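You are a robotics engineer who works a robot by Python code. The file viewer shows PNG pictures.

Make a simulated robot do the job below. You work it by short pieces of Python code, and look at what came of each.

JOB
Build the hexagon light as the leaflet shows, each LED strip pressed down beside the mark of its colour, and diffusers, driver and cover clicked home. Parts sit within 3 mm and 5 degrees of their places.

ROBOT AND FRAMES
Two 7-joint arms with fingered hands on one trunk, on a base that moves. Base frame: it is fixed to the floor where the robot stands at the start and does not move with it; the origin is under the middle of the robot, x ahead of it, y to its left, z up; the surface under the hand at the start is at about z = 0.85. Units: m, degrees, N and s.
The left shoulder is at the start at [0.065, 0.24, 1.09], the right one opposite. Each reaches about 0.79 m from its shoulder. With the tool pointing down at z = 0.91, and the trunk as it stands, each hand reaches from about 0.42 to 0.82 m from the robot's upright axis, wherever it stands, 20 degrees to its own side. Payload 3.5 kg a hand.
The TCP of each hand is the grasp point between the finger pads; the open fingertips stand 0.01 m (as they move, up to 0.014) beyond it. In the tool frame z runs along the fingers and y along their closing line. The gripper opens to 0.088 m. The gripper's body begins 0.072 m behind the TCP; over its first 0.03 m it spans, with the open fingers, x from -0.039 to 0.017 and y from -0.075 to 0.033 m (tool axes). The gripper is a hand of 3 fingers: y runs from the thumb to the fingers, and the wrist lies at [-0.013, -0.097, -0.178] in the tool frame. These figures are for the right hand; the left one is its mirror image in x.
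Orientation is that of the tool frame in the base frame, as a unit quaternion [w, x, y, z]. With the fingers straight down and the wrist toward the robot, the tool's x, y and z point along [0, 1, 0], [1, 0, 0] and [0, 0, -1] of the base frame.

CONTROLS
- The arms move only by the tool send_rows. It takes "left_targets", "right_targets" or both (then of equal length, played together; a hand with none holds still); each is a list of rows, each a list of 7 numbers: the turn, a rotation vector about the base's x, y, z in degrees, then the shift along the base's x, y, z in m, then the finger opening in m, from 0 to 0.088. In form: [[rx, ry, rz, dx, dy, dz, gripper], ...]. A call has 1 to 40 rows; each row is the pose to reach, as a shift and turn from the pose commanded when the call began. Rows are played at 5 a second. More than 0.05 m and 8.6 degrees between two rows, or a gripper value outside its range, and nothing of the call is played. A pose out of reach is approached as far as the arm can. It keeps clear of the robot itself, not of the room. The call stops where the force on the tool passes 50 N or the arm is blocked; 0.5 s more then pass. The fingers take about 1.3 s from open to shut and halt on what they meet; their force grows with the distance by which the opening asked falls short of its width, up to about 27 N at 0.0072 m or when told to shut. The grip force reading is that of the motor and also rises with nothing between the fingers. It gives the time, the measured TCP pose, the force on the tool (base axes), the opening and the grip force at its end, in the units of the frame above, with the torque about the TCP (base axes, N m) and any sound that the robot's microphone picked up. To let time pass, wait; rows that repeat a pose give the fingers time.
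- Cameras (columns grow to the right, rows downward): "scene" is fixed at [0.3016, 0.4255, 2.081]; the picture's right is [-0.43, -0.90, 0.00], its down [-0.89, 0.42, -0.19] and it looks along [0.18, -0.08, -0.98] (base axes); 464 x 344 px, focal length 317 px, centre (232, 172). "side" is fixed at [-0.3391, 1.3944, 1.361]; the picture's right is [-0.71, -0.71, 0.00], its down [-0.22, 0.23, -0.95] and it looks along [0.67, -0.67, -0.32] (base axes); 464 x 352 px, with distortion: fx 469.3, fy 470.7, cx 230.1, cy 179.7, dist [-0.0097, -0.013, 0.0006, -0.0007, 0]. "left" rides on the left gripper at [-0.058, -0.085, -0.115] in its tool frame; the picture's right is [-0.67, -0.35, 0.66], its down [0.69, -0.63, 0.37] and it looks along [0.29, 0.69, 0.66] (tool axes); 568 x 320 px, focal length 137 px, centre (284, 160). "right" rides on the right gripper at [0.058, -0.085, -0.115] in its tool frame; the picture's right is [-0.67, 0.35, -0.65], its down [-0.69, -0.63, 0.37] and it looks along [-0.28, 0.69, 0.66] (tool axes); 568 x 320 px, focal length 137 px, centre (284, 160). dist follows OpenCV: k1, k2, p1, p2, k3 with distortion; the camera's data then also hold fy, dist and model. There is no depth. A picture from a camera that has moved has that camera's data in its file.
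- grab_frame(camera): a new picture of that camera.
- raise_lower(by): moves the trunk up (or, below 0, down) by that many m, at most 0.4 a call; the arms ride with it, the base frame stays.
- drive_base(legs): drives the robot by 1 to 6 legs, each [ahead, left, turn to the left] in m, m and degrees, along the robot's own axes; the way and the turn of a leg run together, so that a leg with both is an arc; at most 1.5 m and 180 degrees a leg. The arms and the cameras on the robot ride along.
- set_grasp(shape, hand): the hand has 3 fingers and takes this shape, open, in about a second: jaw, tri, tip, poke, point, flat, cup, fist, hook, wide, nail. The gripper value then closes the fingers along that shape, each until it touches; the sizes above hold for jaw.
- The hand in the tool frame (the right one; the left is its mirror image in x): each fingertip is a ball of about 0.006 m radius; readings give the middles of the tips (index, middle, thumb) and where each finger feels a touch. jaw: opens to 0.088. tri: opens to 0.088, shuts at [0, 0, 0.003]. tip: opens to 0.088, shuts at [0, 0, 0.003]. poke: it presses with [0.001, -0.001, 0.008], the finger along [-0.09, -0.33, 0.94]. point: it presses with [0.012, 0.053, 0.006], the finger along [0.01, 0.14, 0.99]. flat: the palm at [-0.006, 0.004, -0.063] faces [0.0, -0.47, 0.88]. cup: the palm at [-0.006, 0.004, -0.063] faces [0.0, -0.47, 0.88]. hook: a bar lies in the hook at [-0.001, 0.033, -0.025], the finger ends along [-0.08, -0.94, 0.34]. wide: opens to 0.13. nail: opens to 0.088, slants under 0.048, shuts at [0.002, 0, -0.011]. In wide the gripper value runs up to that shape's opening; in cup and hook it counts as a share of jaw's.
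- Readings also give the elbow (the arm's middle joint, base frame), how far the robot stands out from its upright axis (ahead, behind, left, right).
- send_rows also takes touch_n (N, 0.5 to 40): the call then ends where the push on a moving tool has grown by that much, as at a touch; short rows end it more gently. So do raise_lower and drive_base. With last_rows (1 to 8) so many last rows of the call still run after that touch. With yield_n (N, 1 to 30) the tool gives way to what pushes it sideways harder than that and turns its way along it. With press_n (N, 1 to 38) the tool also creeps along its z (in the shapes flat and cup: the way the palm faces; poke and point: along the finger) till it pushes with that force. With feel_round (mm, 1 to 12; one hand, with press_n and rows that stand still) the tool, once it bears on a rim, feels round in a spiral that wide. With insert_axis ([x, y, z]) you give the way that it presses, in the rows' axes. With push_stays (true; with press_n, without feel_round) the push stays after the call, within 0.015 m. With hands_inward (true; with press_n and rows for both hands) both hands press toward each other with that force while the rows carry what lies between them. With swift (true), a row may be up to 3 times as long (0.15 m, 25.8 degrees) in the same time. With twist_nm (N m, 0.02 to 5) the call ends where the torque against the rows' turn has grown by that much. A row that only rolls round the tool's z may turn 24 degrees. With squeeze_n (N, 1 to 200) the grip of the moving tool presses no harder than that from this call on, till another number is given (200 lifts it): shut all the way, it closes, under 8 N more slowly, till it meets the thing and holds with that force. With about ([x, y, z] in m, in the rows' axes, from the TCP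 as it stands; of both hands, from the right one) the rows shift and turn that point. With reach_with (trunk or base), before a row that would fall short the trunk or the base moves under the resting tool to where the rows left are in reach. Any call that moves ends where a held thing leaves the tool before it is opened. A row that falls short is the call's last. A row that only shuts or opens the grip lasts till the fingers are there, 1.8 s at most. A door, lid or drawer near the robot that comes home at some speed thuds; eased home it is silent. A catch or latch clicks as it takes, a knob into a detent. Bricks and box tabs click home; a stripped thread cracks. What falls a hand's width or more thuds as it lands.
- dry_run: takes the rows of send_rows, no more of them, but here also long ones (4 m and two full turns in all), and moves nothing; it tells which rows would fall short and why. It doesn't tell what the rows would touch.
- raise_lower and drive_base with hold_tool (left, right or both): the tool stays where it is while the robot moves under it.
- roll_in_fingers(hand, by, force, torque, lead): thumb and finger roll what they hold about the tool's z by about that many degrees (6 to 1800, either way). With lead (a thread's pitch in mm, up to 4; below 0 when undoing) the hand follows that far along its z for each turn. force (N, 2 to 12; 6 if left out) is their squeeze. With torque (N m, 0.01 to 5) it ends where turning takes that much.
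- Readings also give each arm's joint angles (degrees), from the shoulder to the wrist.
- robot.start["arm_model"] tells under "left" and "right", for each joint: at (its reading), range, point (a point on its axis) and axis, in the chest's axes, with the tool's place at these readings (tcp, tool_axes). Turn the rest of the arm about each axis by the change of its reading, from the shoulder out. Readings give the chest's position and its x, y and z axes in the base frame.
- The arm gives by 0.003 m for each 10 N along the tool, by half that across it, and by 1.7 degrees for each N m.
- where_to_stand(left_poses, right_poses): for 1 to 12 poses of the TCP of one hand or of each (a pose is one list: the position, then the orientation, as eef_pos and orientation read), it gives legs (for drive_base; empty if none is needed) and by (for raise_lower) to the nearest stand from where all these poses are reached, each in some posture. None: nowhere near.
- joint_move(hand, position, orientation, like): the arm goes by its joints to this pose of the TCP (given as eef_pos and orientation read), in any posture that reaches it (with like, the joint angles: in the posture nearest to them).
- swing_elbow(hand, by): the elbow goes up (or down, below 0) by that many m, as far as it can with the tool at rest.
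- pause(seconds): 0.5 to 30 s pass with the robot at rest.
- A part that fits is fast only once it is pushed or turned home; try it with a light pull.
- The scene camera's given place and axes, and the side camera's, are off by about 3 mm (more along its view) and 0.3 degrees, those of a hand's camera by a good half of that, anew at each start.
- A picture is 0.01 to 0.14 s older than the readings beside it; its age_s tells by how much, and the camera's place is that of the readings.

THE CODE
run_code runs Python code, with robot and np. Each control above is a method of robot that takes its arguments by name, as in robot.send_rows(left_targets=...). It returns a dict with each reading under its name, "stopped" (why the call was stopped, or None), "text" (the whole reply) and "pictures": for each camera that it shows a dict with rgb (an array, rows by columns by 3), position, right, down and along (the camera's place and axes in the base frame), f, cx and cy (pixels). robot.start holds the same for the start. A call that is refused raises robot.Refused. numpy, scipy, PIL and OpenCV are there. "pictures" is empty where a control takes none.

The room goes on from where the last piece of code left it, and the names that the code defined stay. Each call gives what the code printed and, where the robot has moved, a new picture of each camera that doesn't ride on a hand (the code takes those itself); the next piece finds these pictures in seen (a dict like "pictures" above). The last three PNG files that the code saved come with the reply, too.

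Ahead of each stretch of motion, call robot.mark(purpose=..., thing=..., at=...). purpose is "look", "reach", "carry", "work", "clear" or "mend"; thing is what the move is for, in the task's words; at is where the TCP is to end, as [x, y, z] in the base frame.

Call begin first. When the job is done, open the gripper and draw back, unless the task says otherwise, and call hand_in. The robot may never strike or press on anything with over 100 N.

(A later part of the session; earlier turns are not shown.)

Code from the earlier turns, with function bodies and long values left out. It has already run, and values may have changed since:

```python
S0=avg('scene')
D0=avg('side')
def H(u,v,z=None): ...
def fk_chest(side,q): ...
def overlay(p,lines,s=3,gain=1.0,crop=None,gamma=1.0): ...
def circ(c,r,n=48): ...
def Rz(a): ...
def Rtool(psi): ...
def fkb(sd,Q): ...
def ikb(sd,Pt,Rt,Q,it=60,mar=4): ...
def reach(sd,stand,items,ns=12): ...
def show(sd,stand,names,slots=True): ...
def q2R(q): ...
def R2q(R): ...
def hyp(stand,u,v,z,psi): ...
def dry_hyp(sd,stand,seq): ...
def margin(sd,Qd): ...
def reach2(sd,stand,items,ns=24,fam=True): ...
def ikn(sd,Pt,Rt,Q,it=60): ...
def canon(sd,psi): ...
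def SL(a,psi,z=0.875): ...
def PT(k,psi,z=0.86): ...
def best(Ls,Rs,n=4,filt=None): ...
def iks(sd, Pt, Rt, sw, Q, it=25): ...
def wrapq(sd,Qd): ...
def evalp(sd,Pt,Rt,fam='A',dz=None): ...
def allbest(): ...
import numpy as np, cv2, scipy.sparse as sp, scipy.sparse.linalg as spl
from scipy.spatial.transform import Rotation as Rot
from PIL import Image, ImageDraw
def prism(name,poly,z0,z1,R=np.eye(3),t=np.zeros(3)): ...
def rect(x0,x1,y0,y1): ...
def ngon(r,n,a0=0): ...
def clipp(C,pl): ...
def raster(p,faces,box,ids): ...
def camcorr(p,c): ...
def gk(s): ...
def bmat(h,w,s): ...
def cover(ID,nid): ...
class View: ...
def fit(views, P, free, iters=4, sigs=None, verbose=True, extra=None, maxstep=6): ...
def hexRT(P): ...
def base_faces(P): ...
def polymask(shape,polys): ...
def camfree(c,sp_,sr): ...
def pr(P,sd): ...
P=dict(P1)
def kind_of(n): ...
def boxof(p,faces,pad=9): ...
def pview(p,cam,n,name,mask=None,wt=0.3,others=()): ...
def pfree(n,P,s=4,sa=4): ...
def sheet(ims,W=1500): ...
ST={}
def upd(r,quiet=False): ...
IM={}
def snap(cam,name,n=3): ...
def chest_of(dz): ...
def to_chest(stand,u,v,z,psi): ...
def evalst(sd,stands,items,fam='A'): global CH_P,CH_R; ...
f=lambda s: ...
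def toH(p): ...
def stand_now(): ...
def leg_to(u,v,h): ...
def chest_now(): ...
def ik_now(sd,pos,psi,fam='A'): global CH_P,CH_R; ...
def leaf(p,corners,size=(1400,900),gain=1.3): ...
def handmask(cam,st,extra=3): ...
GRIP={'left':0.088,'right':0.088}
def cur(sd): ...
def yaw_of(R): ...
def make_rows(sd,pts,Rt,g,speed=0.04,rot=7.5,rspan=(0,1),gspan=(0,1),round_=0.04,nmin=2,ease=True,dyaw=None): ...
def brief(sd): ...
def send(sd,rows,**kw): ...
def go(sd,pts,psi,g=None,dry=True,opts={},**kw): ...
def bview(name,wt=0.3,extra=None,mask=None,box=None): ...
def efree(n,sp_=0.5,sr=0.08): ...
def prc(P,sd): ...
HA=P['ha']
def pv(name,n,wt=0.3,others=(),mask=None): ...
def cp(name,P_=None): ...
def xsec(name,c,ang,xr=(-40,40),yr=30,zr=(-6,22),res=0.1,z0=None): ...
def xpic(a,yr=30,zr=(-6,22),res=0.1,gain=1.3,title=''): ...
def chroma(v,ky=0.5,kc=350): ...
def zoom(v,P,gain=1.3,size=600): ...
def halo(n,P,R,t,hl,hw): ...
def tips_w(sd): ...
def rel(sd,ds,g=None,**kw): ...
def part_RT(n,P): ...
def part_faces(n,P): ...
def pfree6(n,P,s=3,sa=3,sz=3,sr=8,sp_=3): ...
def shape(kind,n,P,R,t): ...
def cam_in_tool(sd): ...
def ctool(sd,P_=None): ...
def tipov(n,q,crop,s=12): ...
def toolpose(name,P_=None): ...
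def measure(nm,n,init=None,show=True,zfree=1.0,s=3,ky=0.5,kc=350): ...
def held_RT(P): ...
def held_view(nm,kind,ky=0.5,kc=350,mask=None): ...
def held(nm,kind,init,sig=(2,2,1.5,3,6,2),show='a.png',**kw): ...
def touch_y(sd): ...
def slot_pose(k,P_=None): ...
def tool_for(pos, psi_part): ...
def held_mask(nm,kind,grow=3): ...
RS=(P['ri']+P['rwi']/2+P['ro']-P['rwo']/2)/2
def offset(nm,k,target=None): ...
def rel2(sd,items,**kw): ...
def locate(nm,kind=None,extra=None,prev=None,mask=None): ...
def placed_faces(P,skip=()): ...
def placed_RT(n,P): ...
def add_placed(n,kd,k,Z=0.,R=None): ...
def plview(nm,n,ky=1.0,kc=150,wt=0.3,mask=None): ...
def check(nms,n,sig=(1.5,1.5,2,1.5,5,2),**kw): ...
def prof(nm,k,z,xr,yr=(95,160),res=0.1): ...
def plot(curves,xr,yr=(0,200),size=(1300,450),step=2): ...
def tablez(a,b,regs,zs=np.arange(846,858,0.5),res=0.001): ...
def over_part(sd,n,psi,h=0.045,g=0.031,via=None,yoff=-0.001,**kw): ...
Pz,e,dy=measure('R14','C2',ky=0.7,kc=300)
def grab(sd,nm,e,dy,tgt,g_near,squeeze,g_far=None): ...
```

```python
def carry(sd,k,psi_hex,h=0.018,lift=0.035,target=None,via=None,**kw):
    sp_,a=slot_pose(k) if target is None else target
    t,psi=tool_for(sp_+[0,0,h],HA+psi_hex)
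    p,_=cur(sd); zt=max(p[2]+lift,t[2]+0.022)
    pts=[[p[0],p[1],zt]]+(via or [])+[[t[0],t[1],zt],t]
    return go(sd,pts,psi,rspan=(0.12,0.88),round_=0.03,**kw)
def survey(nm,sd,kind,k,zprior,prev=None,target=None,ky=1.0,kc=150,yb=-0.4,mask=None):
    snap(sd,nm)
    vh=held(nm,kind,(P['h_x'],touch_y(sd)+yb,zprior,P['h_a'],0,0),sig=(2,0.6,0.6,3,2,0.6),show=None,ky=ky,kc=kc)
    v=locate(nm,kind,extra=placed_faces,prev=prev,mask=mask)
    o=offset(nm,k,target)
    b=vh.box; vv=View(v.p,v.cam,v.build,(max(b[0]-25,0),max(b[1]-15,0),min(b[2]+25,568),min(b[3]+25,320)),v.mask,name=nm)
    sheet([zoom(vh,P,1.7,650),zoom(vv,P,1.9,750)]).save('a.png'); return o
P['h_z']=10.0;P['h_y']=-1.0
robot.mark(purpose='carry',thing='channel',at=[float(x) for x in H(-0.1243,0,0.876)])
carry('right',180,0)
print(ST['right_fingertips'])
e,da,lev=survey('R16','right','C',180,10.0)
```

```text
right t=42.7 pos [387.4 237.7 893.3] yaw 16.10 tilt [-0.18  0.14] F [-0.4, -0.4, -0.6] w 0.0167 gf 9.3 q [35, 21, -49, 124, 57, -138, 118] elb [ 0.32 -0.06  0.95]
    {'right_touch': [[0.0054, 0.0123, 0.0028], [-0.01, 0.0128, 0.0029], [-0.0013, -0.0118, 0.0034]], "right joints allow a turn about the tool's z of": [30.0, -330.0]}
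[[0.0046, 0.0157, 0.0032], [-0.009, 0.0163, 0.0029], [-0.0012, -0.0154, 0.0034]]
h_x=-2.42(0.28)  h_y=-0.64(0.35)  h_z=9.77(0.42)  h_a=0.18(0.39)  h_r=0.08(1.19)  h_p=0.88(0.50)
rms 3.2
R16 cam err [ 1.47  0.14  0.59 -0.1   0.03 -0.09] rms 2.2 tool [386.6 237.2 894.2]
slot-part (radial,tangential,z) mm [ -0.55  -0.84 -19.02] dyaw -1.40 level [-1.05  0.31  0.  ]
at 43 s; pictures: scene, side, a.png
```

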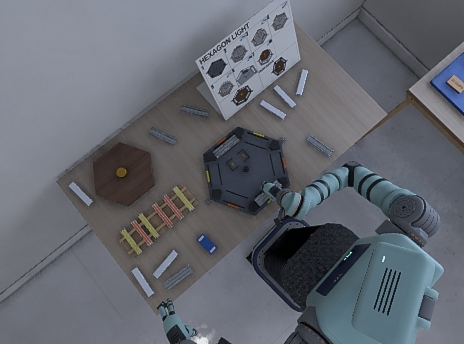

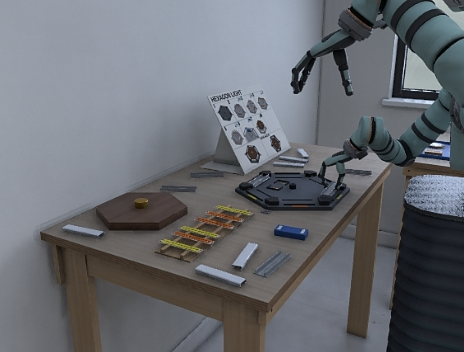

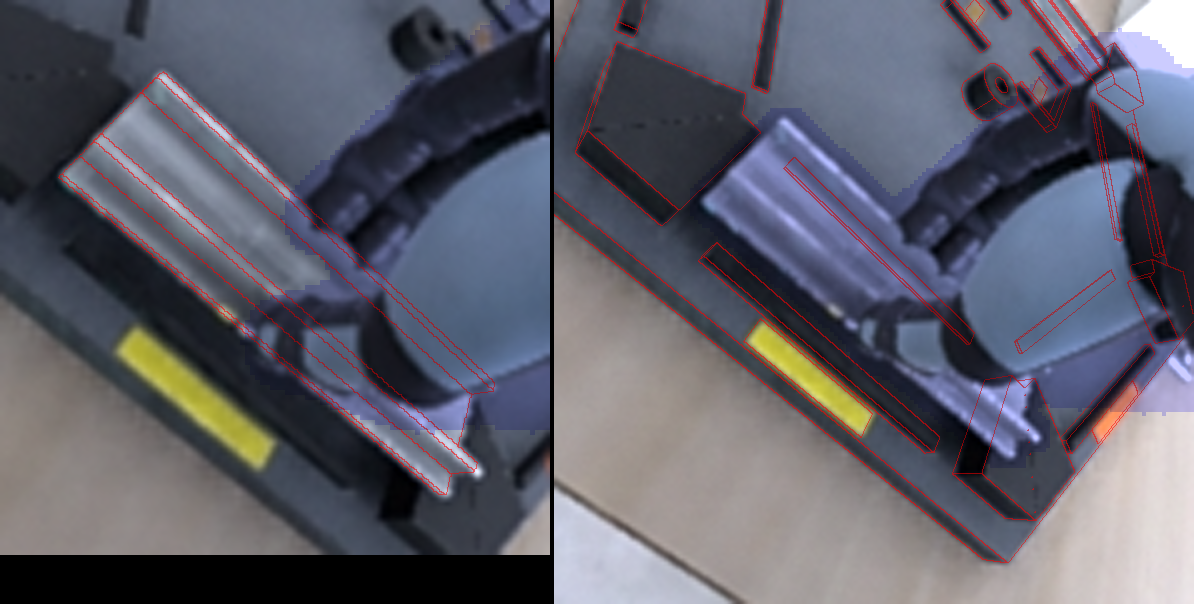

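```python
def insert(sd,nm,e,da,lev,k,touch=5.0,extra=0.004,rad=(-0.0003,0.0003),lf=0.4,fast=0.003):
    t,R=toolpose(nm); rv=np.array([lev[0]*lf,lev[1]*lf,da]); th=R@held_RT(P)[1]
    e=e-(Rot.from_rotvec(np.radians(rv)).as_matrix()@th-th)
    h=-e[2]; er=Rz(HA+k)[:,0]; exy=np.array([e[0],e[1],0]); g=GRIP[sd]
    rem=[h-0.0005,h-0.002]
    while rem[-1]>-extra: rem.append(rem[-1]-(0.0018 if rem[-1]>0.0115 else fast if rem[-1]>0.006 else 0.0012))
    it=[(rv,exy+er*(rad[0] if z>0.0035 else rad[1])+[0,0,z-h],g) for z in rem]
    return rel2(sd,it,touch_n=touch)
r=insert('right','R16',e,da,lev,180,touch=4.0,extra=0.005)
e,da,lev=survey('R17','right','C',180,10.0,prev='R16')
```

```text
STOPPED: stopped in row 14 (right hand): the force on the tool changed by as much as was asked; the commanded pose now lies on the row's line, as far along as the tool got
right t=46.0 pos [388.1 238.3 875.1] yaw 14.70 tilt [0.32 0.04] F [0.5, -0.2, 1.1] w 0.0197 gf 9.8 q [34, 22, -52, 122, 52, -133, 118] elb [ 0.31 -0.07  0.95]
    {'right_touch': [[0.0045, 0.013, 0.003], [-0.0096, 0.0132, 0.0032], [-0.0004, -0.0127, 0.0041]], "right joints allow a turn about the tool's z of": [30.0, -330.0], 'stopped in row 14 (right hand)': "the force on the tool changed by as much as was asked; the commanded pose now lies on the row's line, as far along as the tool got"}
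h_x=-2.60(0.40)  h_y=-0.08(0.36)  h_z=10.17(0.42)  h_a=0.04(0.40)  h_r=-0.02(1.07)  h_p=0.24(0.52)
rms 2.8
R17 cam err [ 1.37 -0.38  0.35  0.03  0.08 -0.02] rms 2.2 tool [388.1 238.5 876.3]
slot-part (radial,tangential,z) mm [ 1.8  -0.19 -0.74] dyaw 0.14 level [-0.15  0.03  0.  ]
at 46 s; pictures: scene, side, a.png
```

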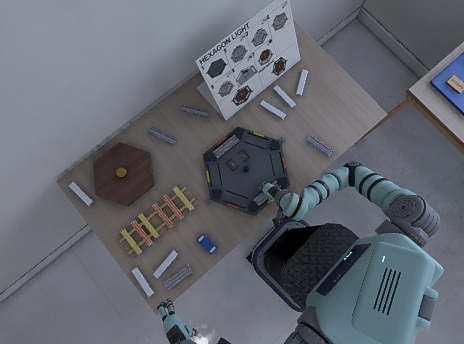

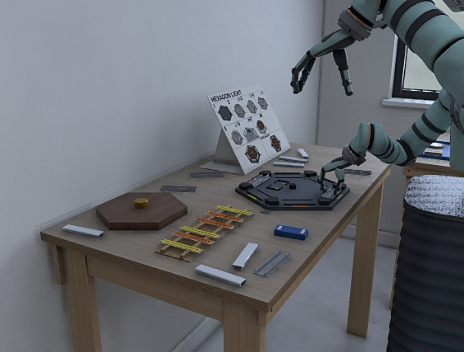

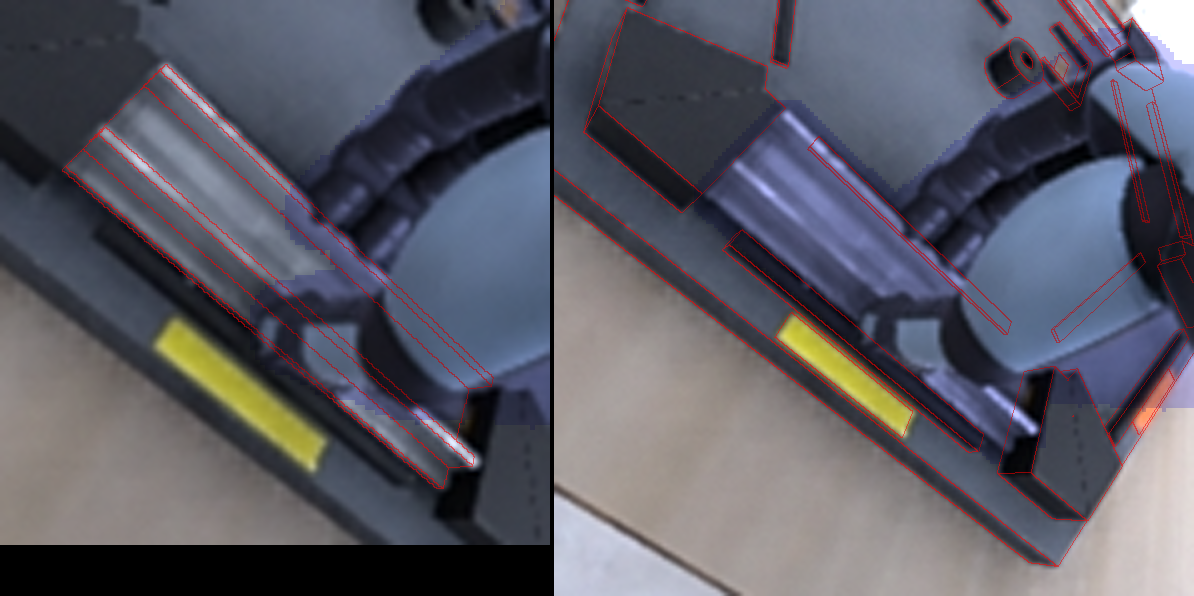

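```python
robot.mark(purpose='work',thing='channel',at=[0.386,0.238,0.875])
er=Rz(HA+180)[:,0]
r=rel('right',[er*0.0012,er*0.0024,er*0.0024+[0,0,-0.001],er*0.0022+[0,0,-0.002],er*0.0022+[0,0,-0.0025],er*0.0022+[0,0,-0.0025]])
e,da,lev=survey('R18','right','C',180,10.0,prev='R17')
```

```text
right t=47.2 pos [387.8 237.4 875. ] yaw 14.79 tilt [ 0.09 -0.07] F [4.0, 0.6, 9.5] w 0.0187 gf 9.6 q [34, 22, -52, 122, 52, -133, 118] elb [ 0.31 -0.07  0.95]
    {'right_touch': [[0.0051, 0.0143, 0.0038], [-0.0094, 0.0145, 0.0059], [0.0007, -0.0124, 0.0045]], "right joints allow a turn about the tool's z of": [30.0, -330.0]}
h_x=-2.62(0.40)  h_y=0.75(0.35)  h_z=10.08(0.41)  h_a=-0.59(0.41)  h_r=-0.16(1.07)  h_p=0.09(0.52)
rms 3.0
R18 cam err [ 1.26 -1.1  -0.42 -0.03  0.03 -0.02] rms 2.2 tool [386.9 237.9 876.4]
slot-part (radial,tangential,z) mm [ 1.39 -0.46 -0.9 ] dyaw 0.78 level [-0.01 -0.36  0.  ]
at 47 s; pictures: scene, side, a.png
```

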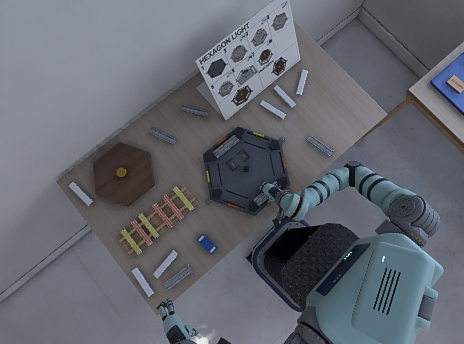

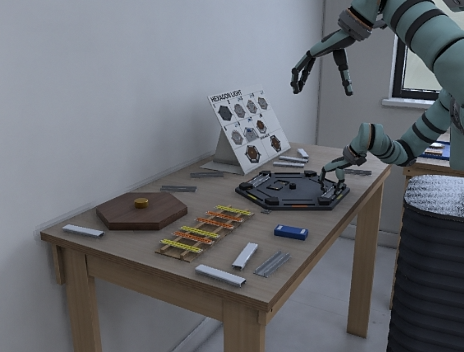

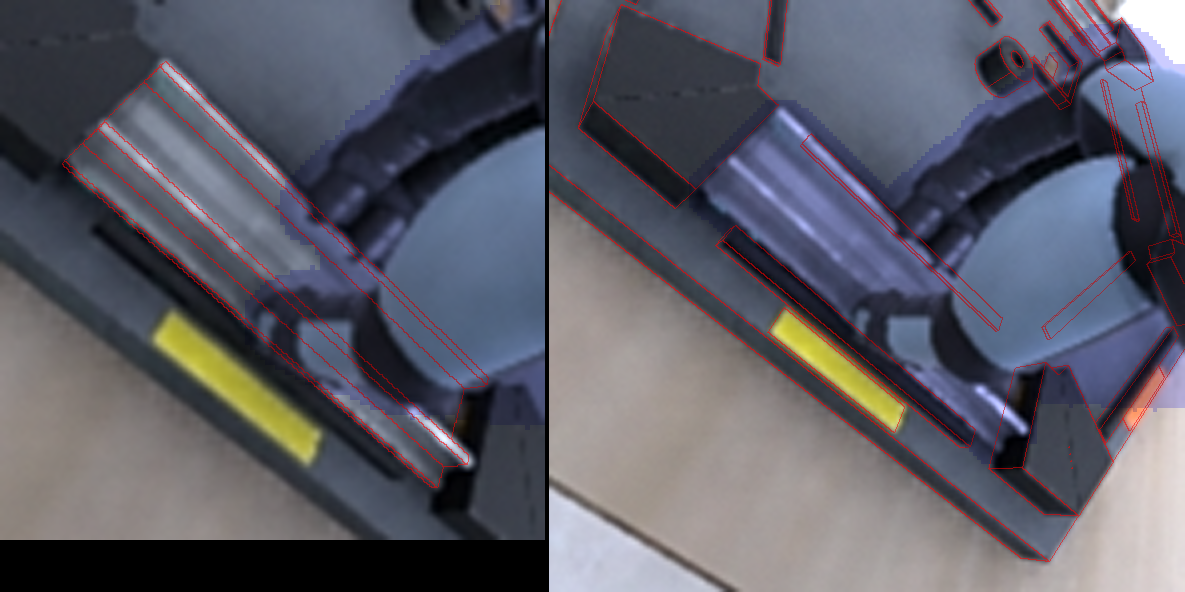

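```python
cv=[]
for nm,xr in (('R18',(-54,-48)),('R18',(-42,-25)),('R18',(30,42)),('R16',(-42,-25)),('R17',(-42,-25))):
    rs,c,cpos=prof(nm,180,1.8,xr); cv.append((rs,c.mean(1),nm+str(xr)+str(np.round(cpos))))
snap('scene','S18');snap('side','D18');snap('left','L18')
for i in range(6): P['L18e%d'%i]=P['L13e%d'%i]
print(IM['L18']['position']-IM['L13']['position'])
ims=[plot(cv,(95,160),size=(1204,400))]
for nm,xr in (('R18',(-45,-25)),('L18',(-50,-25)),('S18',(-50,-30)),('D18',(-50,-20))):
    c=H(-RS*1e-3,0)*1000
    ims.append(xpic(xsec(nm,c,HA+270,xr=xr,z0=P['zp']),gain=1.6,title=nm+' (left = inward)'))
sheet(ims,1300).save('a.png')
overlay(IM['R18'],[],9,2.4,(195,125,335,250)).save('b.png')
```

```text
[-2.e-04 -1.e-04  0.e+00]
at 47 s; pictures: a.png, b.png
```

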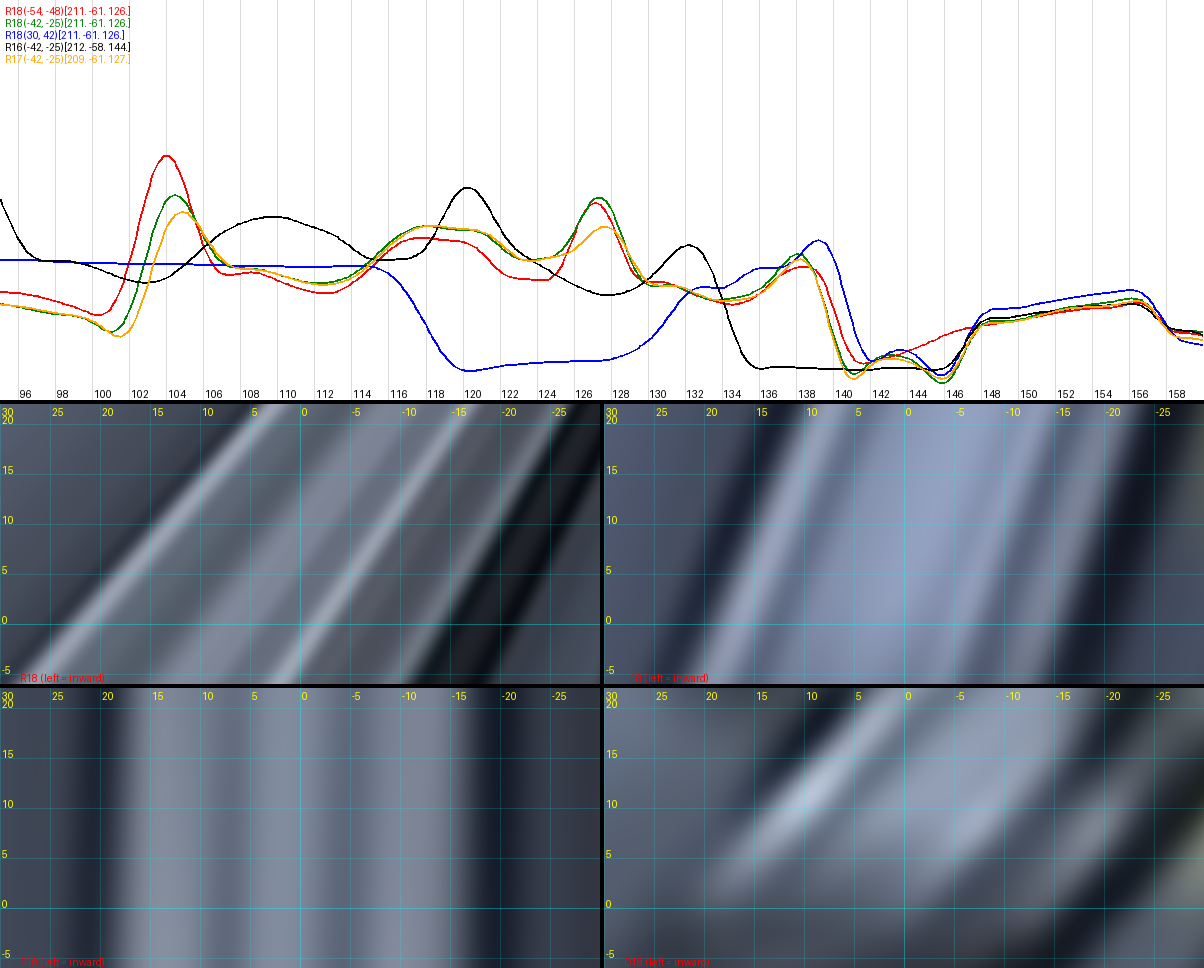

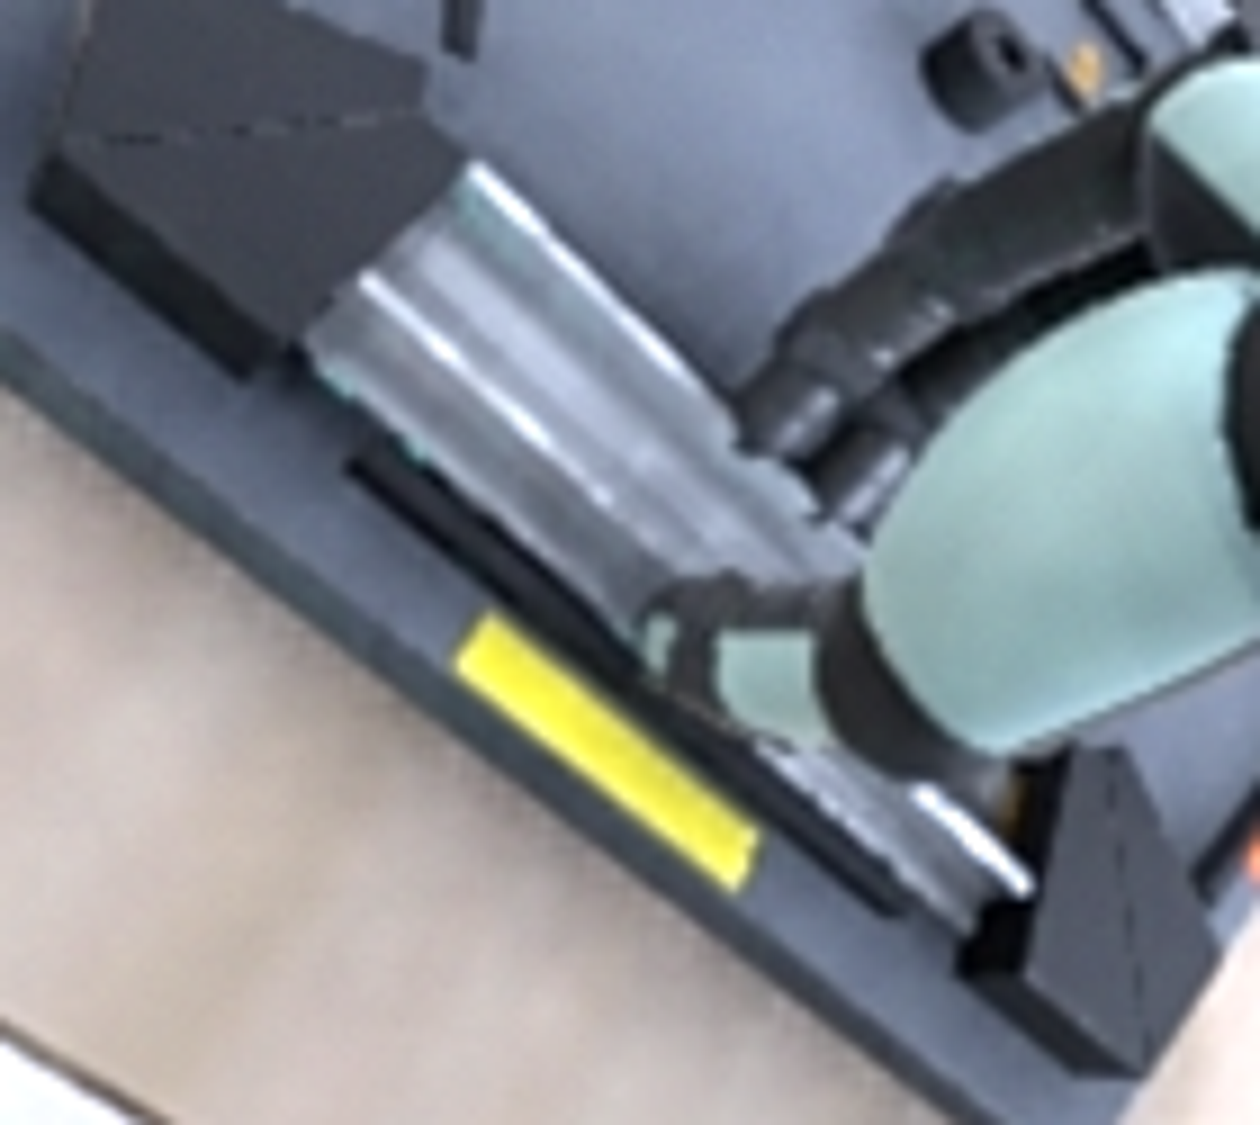

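```python
robot.mark(purpose='mend',thing='channel',at=[0.386,0.238,0.873])
rv=[0,0,0.8];Z=np.array([0,0,1.])
r=rel2('right',[(rv,Z*0.0022,0),(rv,er*0.0005+Z*0.003,0),(rv,er*0.0008+Z*0.003,0),(rv,er*0.0008+Z*0.002,0),(rv,er*0.0005+Z*0.0005,0),(rv,er*0.0002-Z*0.001,0),(rv,-Z*0.0015,0),(rv,-Z*0.0015,0),(rv,-Z*0.0015,0)])
e,da,lev=survey('R19','right','C',180,10.0,prev='R18')
def xcheck(nm,k,xr=(-45,-25),others=('L','S')):
    ims=[]; c=slot_pose(k)[0]*1000
    for n in [nm]+list(others): ims.append(xpic(xsec(n,c,HA+k+90,xr=xr,z0=P['zp']),gain=1.6,title=n+' (left = inward)'))
    return sheet(ims,1300)
snap('left','L19')
for i in range(6): P['L19e%d'%i]=P['L13e%d'%i]
xcheck('R19',180,others=['L19']).save('b.png')
```

```text
right t=49.4 pos [387.6 237.8 875.7] yaw 15.53 tilt [0.44 0.39] F [4.0, 1.0, 10.5] w 0.0201 gf 10.1 q [34, 23, -52, 122, 52, -132, 117] elb [ 0.31 -0.08  0.95]
    {'left_mean force': [0.18, -0.08, 0.02], 'right_mean force': [3.58, 0.35, 11.34], 'right_touch': [[0.0055, 0.0146, 0.0023], [-0.0099, 0.0138, 0.0035], [0.0016, -0.014, 0.0043]], "right joints allow a turn about the tool's z of": [30.0, -330.0]}
h_x=-2.54(0.44)  h_y=0.97(0.35)  h_z=10.37(0.40)  h_a=-0.50(0.41)  h_r=-0.05(1.07)  h_p=0.18(0.52)
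rms 2.7
R19 cam err [ 2.88 -0.69 -1.27 -0.01  0.08  0.04] rms 2.0 tool [387.3 237.7 875.7]
slot-part (radial,tangential,z) mm [ 1.86 -0.57  0.09] dyaw -0.05 level [0.27 0.13 0.  ]
at 49 s; pictures: scene, side, a.png, b.png
```

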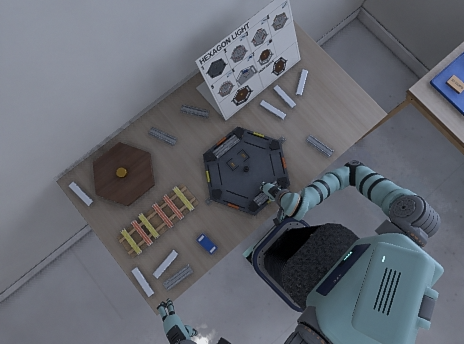

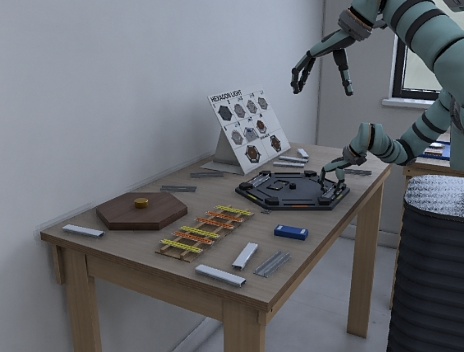

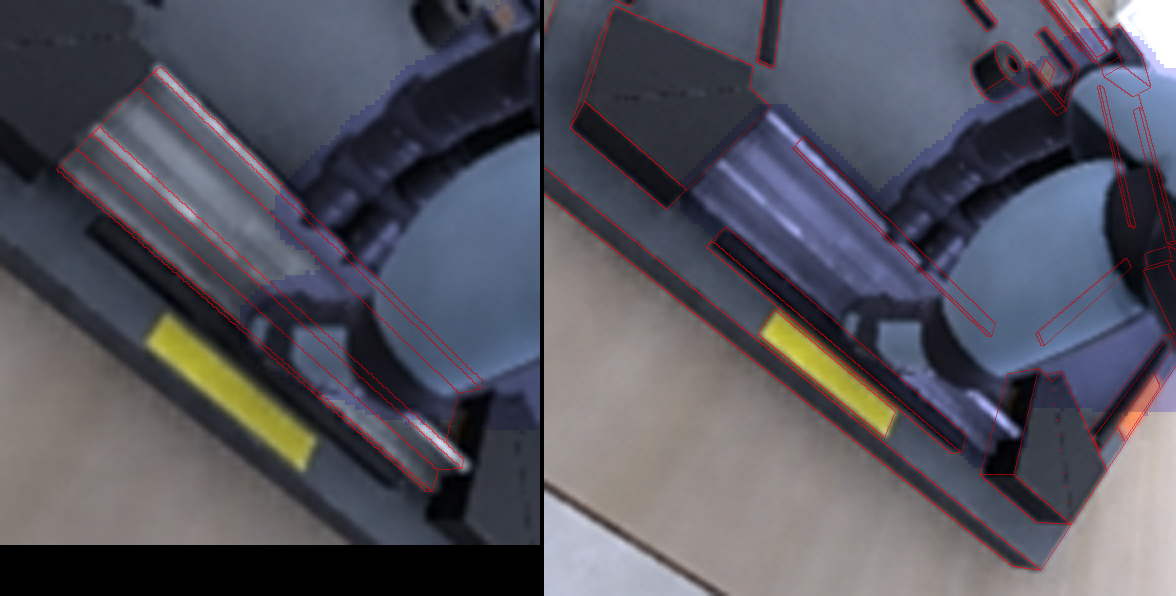

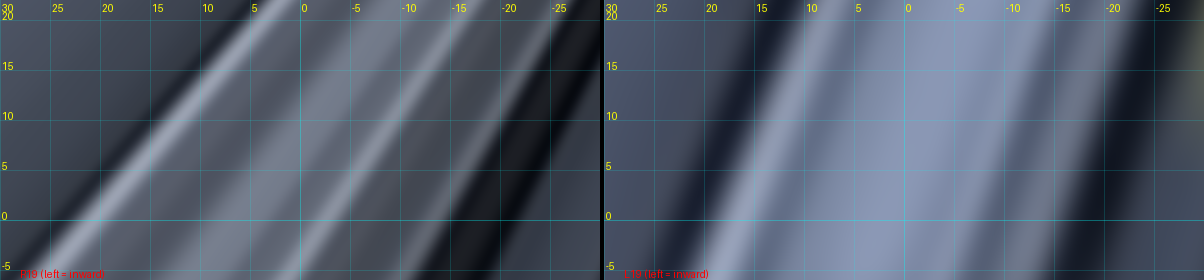

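```python
r=rel('right',[Z*0.002,Z*0.004,Z*0.0045,Z*0.0045])
e,da,lev=survey('R20','right','C',180,10.0,prev='R19')
cv=[]
for nm,xr in (('R19',(-54,-48)),('R20',(-54,-48)),('R20',(-42,-25)),('R20',(30,42)),('R20',(48,54))):
    rs,c,cpos=prof(nm,180,1.8,xr); cv.append((rs,c.mean(1),nm+str(xr)+str(np.round(cpos))))
plot(cv,(95,160),size=(1204,400)).save('b.png')
```

```text
right t=50.6 pos [386.6 238.1 876.8] yaw 15.53 tilt [0.37 0.3 ] F [4.2, 2.2, 2.6] w 0.0183 gf 10.1 q [34, 22, -51, 122, 52, -133, 117] elb [ 0.32 -0.07  0.95]
    {'right_touch': [[0.0054, 0.0139, 0.0033], [-0.0095, 0.0146, 0.0031], [0.0001, -0.0136, 0.005]], "right joints allow a turn about the tool's z of": [30.0, -330.0]}
h_x=-2.57(0.44)  h_y=0.37(0.36)  h_z=10.12(0.42)  h_a=-0.27(0.43)  h_r=0.12(1.18)  h_p=0.28(0.53)
rms 3.0
R20 cam err [ 1.71  1.05 -0.65 -0.06 -0.01 -0.02] rms 2.1 tool [386.6 238.4 877.3]
slot-part (radial,tangential,z) mm [ 0.76  0.19 -1.74] dyaw -0.26 level [0.05 0.33 0.  ]
at 51 s; pictures: scene, side, a.png, b.png
```

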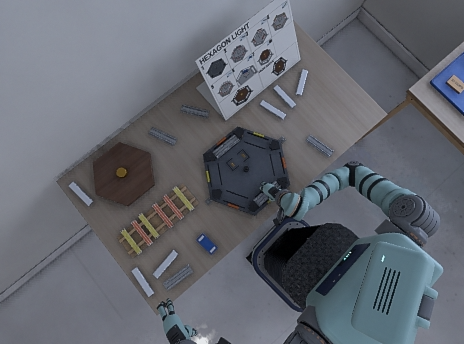

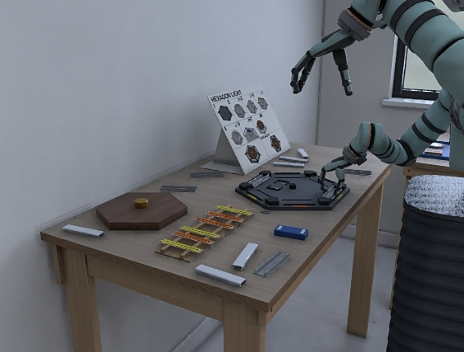

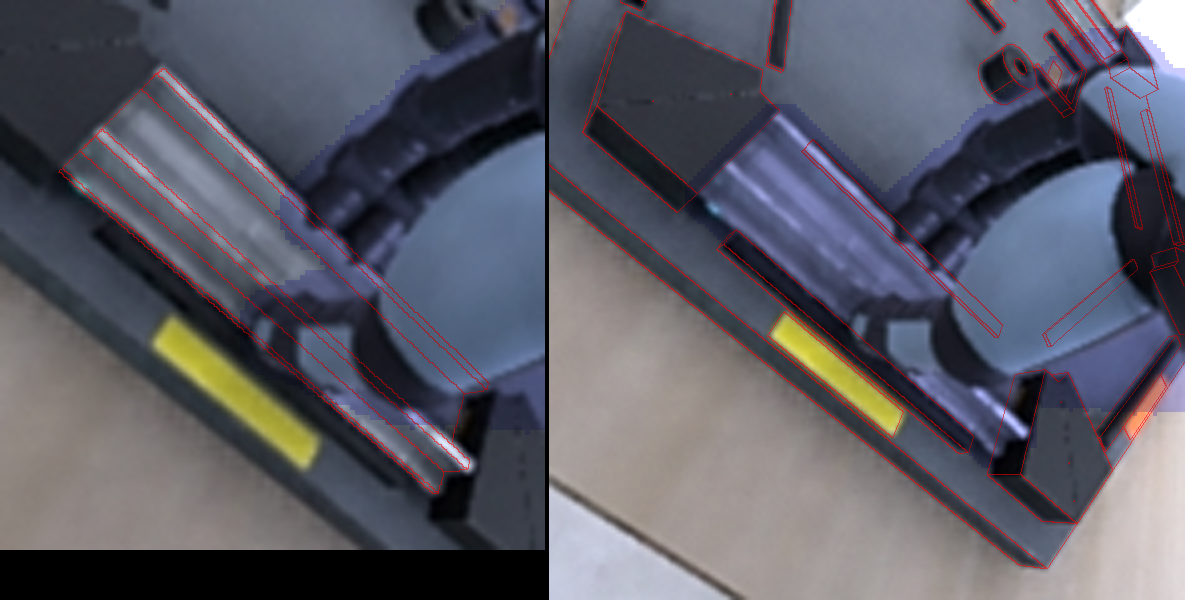

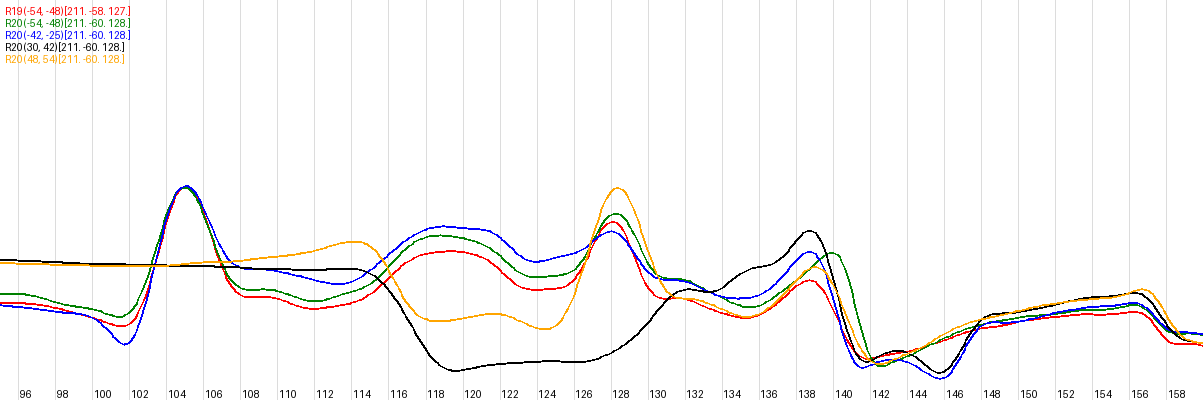

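```python
robot.mark(purpose='work',thing='channel',at=[0.3866,0.238,0.875])
r=rel('right',[-Z*0.0015,-Z*0.003-er*0.0003,-Z*0.0035-er*0.0005])
robot.mark(purpose='clear',thing='channel',at=[0.3866,0.238,0.905])
r=rel('right',[Z*0.0,Z*0.0015,Z*0.005,Z*0.018,Z*0.032],g=[0.027,0.028,0.028,0.028,0.028])
snap('right','R21');snap('scene','S21');snap('side','D21')
add_placed('c180','C',180)
locate('R21',extra=placed_faces,prev='R20')
Ph,vs=check(['R21'],'c180',sig=(1.5,1.5,0.1,1.5,0.3,0.1))
cv=[]
for nm,xr in (('R21',(-54,-48)),('R21',(-42,-25)),('R21',(30,42)),('R21',(48,54))):
    rs,c,cpos=prof(nm,180,1.8,xr); cv.append((rs,c.mean(1),nm+str(xr)+str(np.round(cpos))))
sheet([zoom(vs[0],P,1.8,600),plot(cv,(95,160),size=(1204,300)),xcheck('R21',180,others=['S21'])],1300).save('a.png')
```

```text
right t=51.3 pos [387.5 238.2 876. ] yaw 15.53 tilt [0.44 0.39] F [4.0, 1.7, 8.2] w 0.0182 gf 10.7 q [34, 23, -51, 122, 52, -132, 117] elb [ 0.31 -0.07  0.95]
    {'right_touch': [[0.004, 0.0138, 0.003], [-0.0094, 0.0139, 0.0035], [0.001, -0.0143, 0.006]], "right joints allow a turn about the tool's z of": [30.0, -330.0]}
right t=54.5 pos [387.6 236.5 903.1] yaw 15.69 tilt [0.28 0.37] F [0.3, -0.3, -0.4] w 0.0297 gf 0.1 q [34, 19, -46, 125, 58, -142, 118] elb [ 0.31 -0.06  0.94]
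    {"right joints allow a turn about the tool's z of": [20.0, -330.0]}
R21 cam err [ 0.84  1.13  0.7  -0.01 -0.01  0.  ] rms 2.2 tool [386.4 237.8 904.1]
c180_x=-0.74(0.17)  c180_y=0.09(0.45)  c180_z=0.01(0.10)  c180_a=0.06(0.24)  c180_r=0.04(0.29)  c180_p=0.01(0.10)
at 54 s; pictures: scene, side, a.png
```

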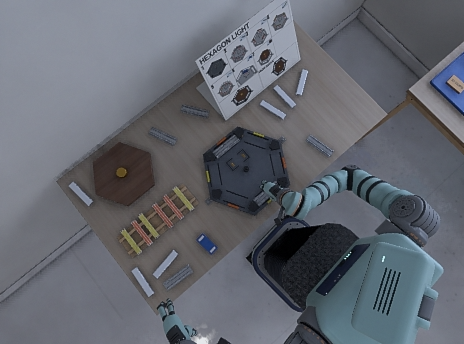

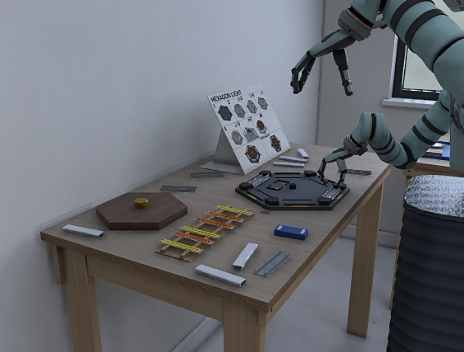

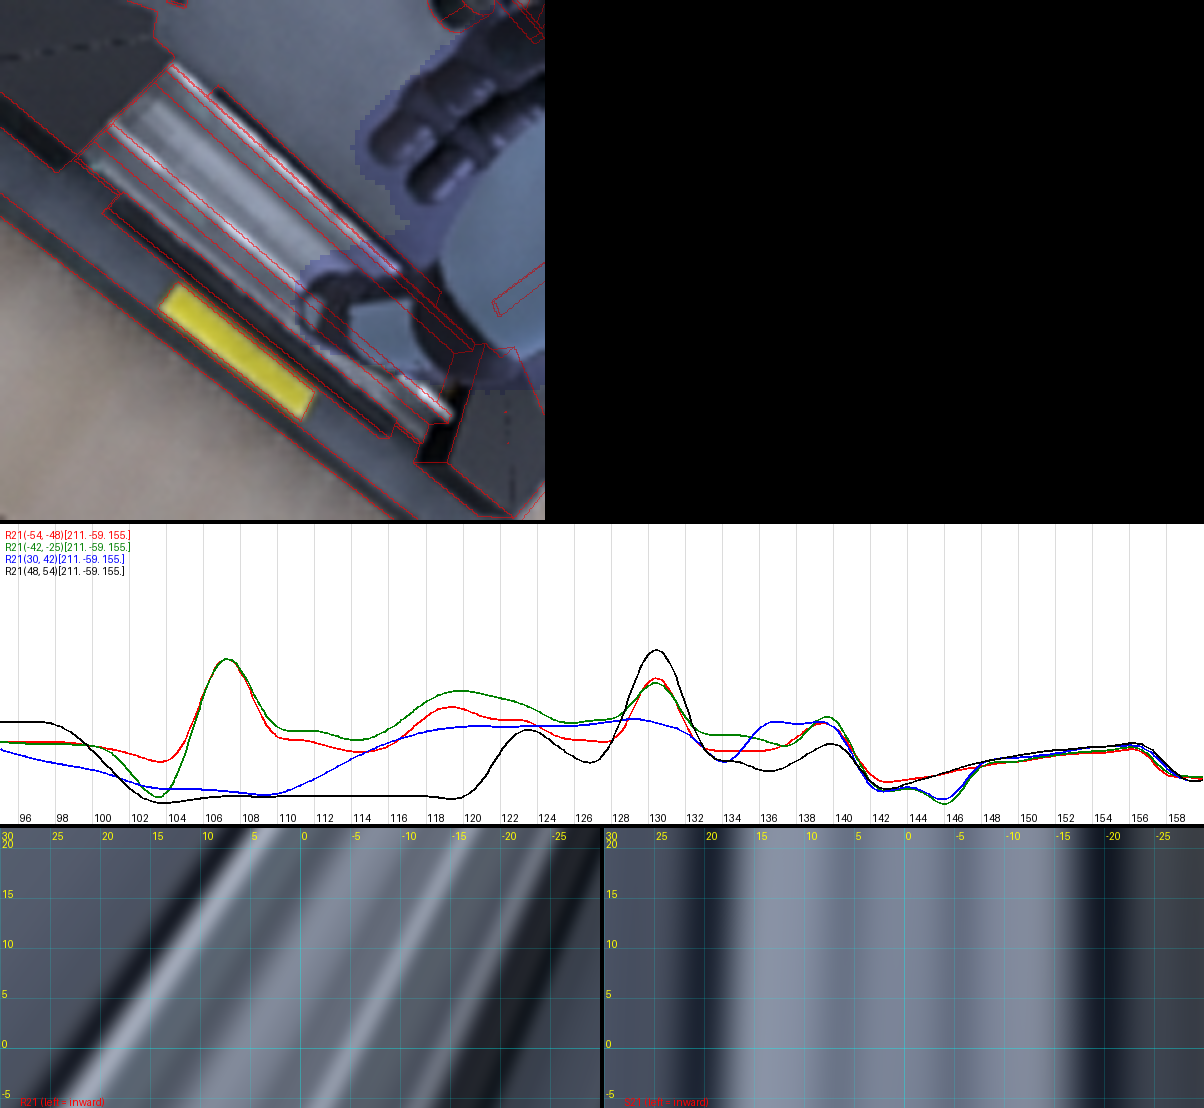

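```python
overlay(IM['R10'],[],6,3.0,(0,120,230,240)).save('a.png')
ims=[]
for nm,k,xr in (('R10',60,(0,25)),('R12',60,(0,25)),('R3',300,(-35,35)),('R21',120,(-20,40)),('R0',120,(-40,0)),('R0',180,(-35,35))):
    c=slot_pose(k)[0]*1000; a=xsec(nm,c,HA+k+90,xr=xr,z0=P['zp'],zr=(-3,12))
    cpos=prof(nm,k,0,xr)[2]
    ims.append(xpic(a,zr=(-3,12),gain=2.6,title='%s k=%d cam %s (left = inward)'%(nm,k,np.round(cpos))))
sheet(ims,1300).save('b.png')
```

```text
at 54 s; pictures: a.png, b.png
```

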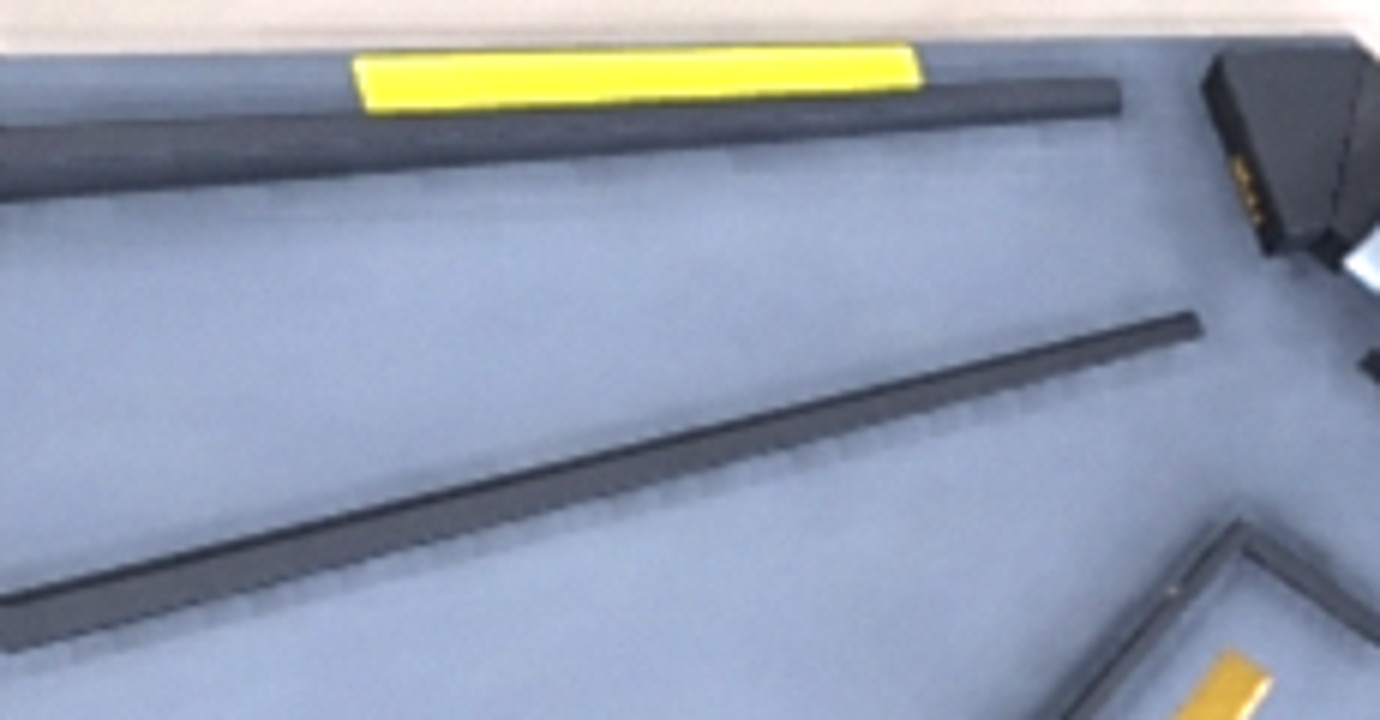

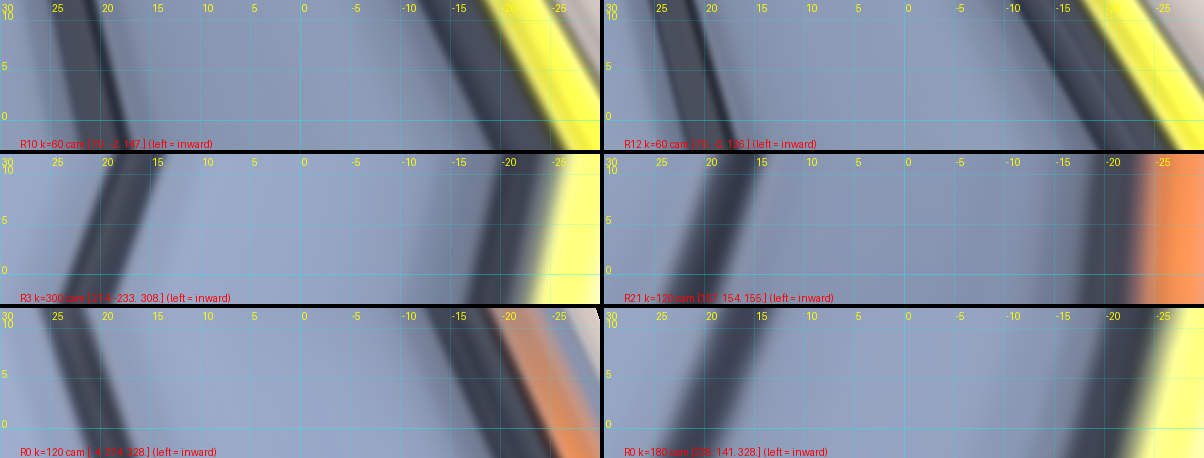

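```python
P.update(ri=104.1,rwi=4.25,rhi=2.0,ro=144.55,rwo=4.2,rho=5.0)
mS=polymask(S0['rgb'].shape,[[(258,178),(275,176),(300,190),(300,225),(268,222),(278,200),(262,195)]])
mD=polymask(D0['rgb'].shape,[[(312,150),(360,150),(360,200),(335,200),(315,182)]])
for nm,m in (('S21',mS),('D21',mD)):
    v=bview(nm,0.15,extra=placed_faces,mask=m); fr=efree(nm,2,0.02); Pb,sd=fit([v],P,fr,4,sigs=[0.8],verbose=False); P.update({k:Pb[k] for k in fr}); prc(Pb,sd)
locate('L19',extra=placed_faces,prev='L13',mask=polymask((320,568),[[(510,20),(568,0),(568,80),(530,75)]]))
ims=[]
for nm,k,xr in (('S21',0,(-45,45)),('S21',180,(-45,-10)),('D21',0,(-40,20)),('D21',180,(-45,-5)),('R21',0,(10,45)),('L19',0,(-40,40)),('R13',0,(20,45)),('R21',180,(-45,-25))):
    c=slot_pose(k)[0]*1000; a=xsec(nm,c,HA+k+90,xr=xr,z0=P['zp'],zr=(-2,15))
    cpos=prof(nm,k,0,xr)[2]
    im=xpic(a,zr=(-2,15),gain=1.8,title='%s k=%d cam %s (left = inward)'%(nm,k,np.round(cpos))); d=ImageDraw.Draw(im)
    for pl in ([(18.1,0),(18.1,2),(22.3,2),(22.3,0)],[(-18.2,0),(-18.2,5),(-22.3,5),(-22.3,0)],[(17.5,0),(17.5,1.8),(12,1.8),(12,9.3),(10,9.3),(10,1.8),(-10,1.8),(-10,9.3),(-12,9.3),(-12,1.8),(-17.5,1.8),(-17.5,0)]):
        d.line([((30-y)*10,(15-z)*10) for y,z in pl],fill='red')
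    ims.append(im)
sheet(ims,1300).save('b.png')
```

```text
S21e [-0.25  0.02 -0.35  0.    0.   -0.  ] +- [0.51 0.52 1.52 0.02 0.02 0.02]

D21e [ 0.2  -0.49  1.13  0.01  0.   -0.  ] +- [0.54 0.33 1.27 0.02 0.02 0.02]
L19 cam err [ 1.55 -0.71  1.66  0.02  0.07 -0.02] rms 2.9 tool [ 177.   628.4 1236.1]
at 54 s; pictures: b.png
```

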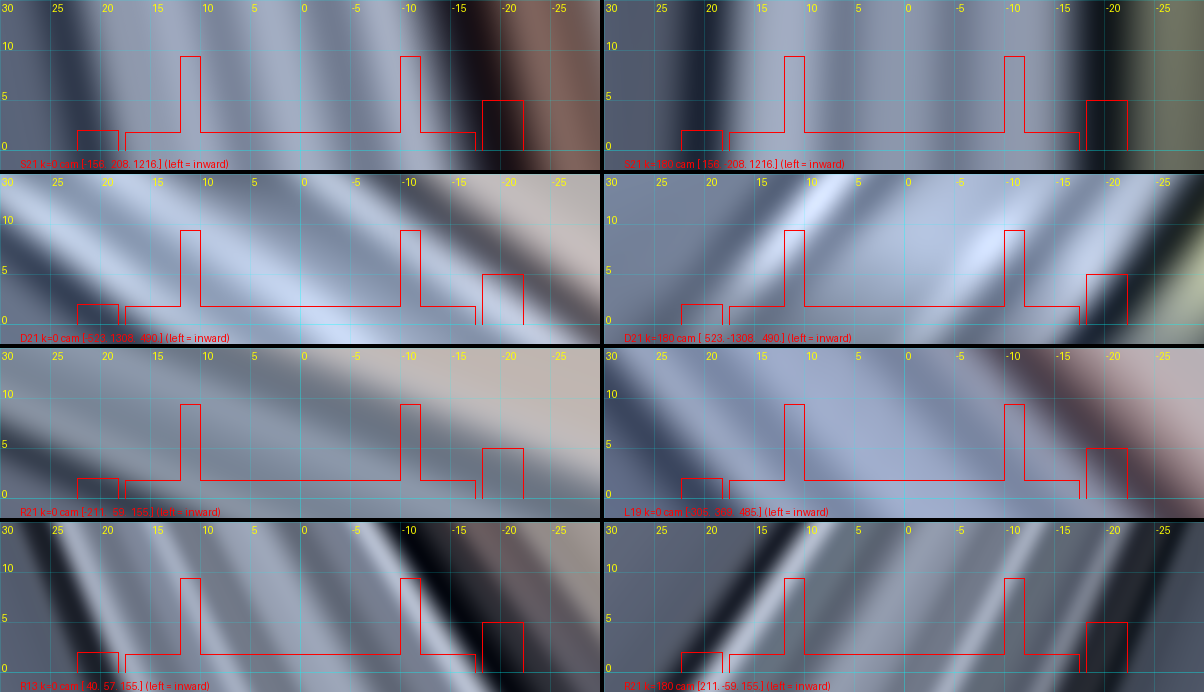

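```python
P['c180_x']=-0.5;P['c0_x']=-1.6
print(ST['right_elbow'])
robot.mark(purpose='reach',thing='channel',at=[0.470,-0.0426,0.862])
over_part('right','C1',P['C1_a']+90,rspan=(0.0,1.0))
snap('right','R22')
Pz,e,dy=measure('R22','C1',ky=0.7,kc=300)
```

```text
[0.3058, -0.0573, 0.9449]
right t=58.6 pos [470.2 -41.9 899. ] yaw 116.93 tilt [ 0.47 -0.  ] F [0.2, -0.5, -0.3] w 0.0304 gf 0.1 q [16, 67, -13, 101, 135, -100, -47] elb [ 0.28 -0.29  1.08]
    {"right joints allow a turn about the tool's z of": [150.0, -190.0]}
C1_x=471.06(0.22)  C1_y=-45.29(0.34)  C1_a=26.83(0.24)  C1_z=-0.64(0.59)
R22 tool [468.5 -40.3 899.9] part in tool [ 0.1 -5.8 46. ] dyaw -0.24 rms 2.6
at 59 s; pictures: scene, side, a.png
```

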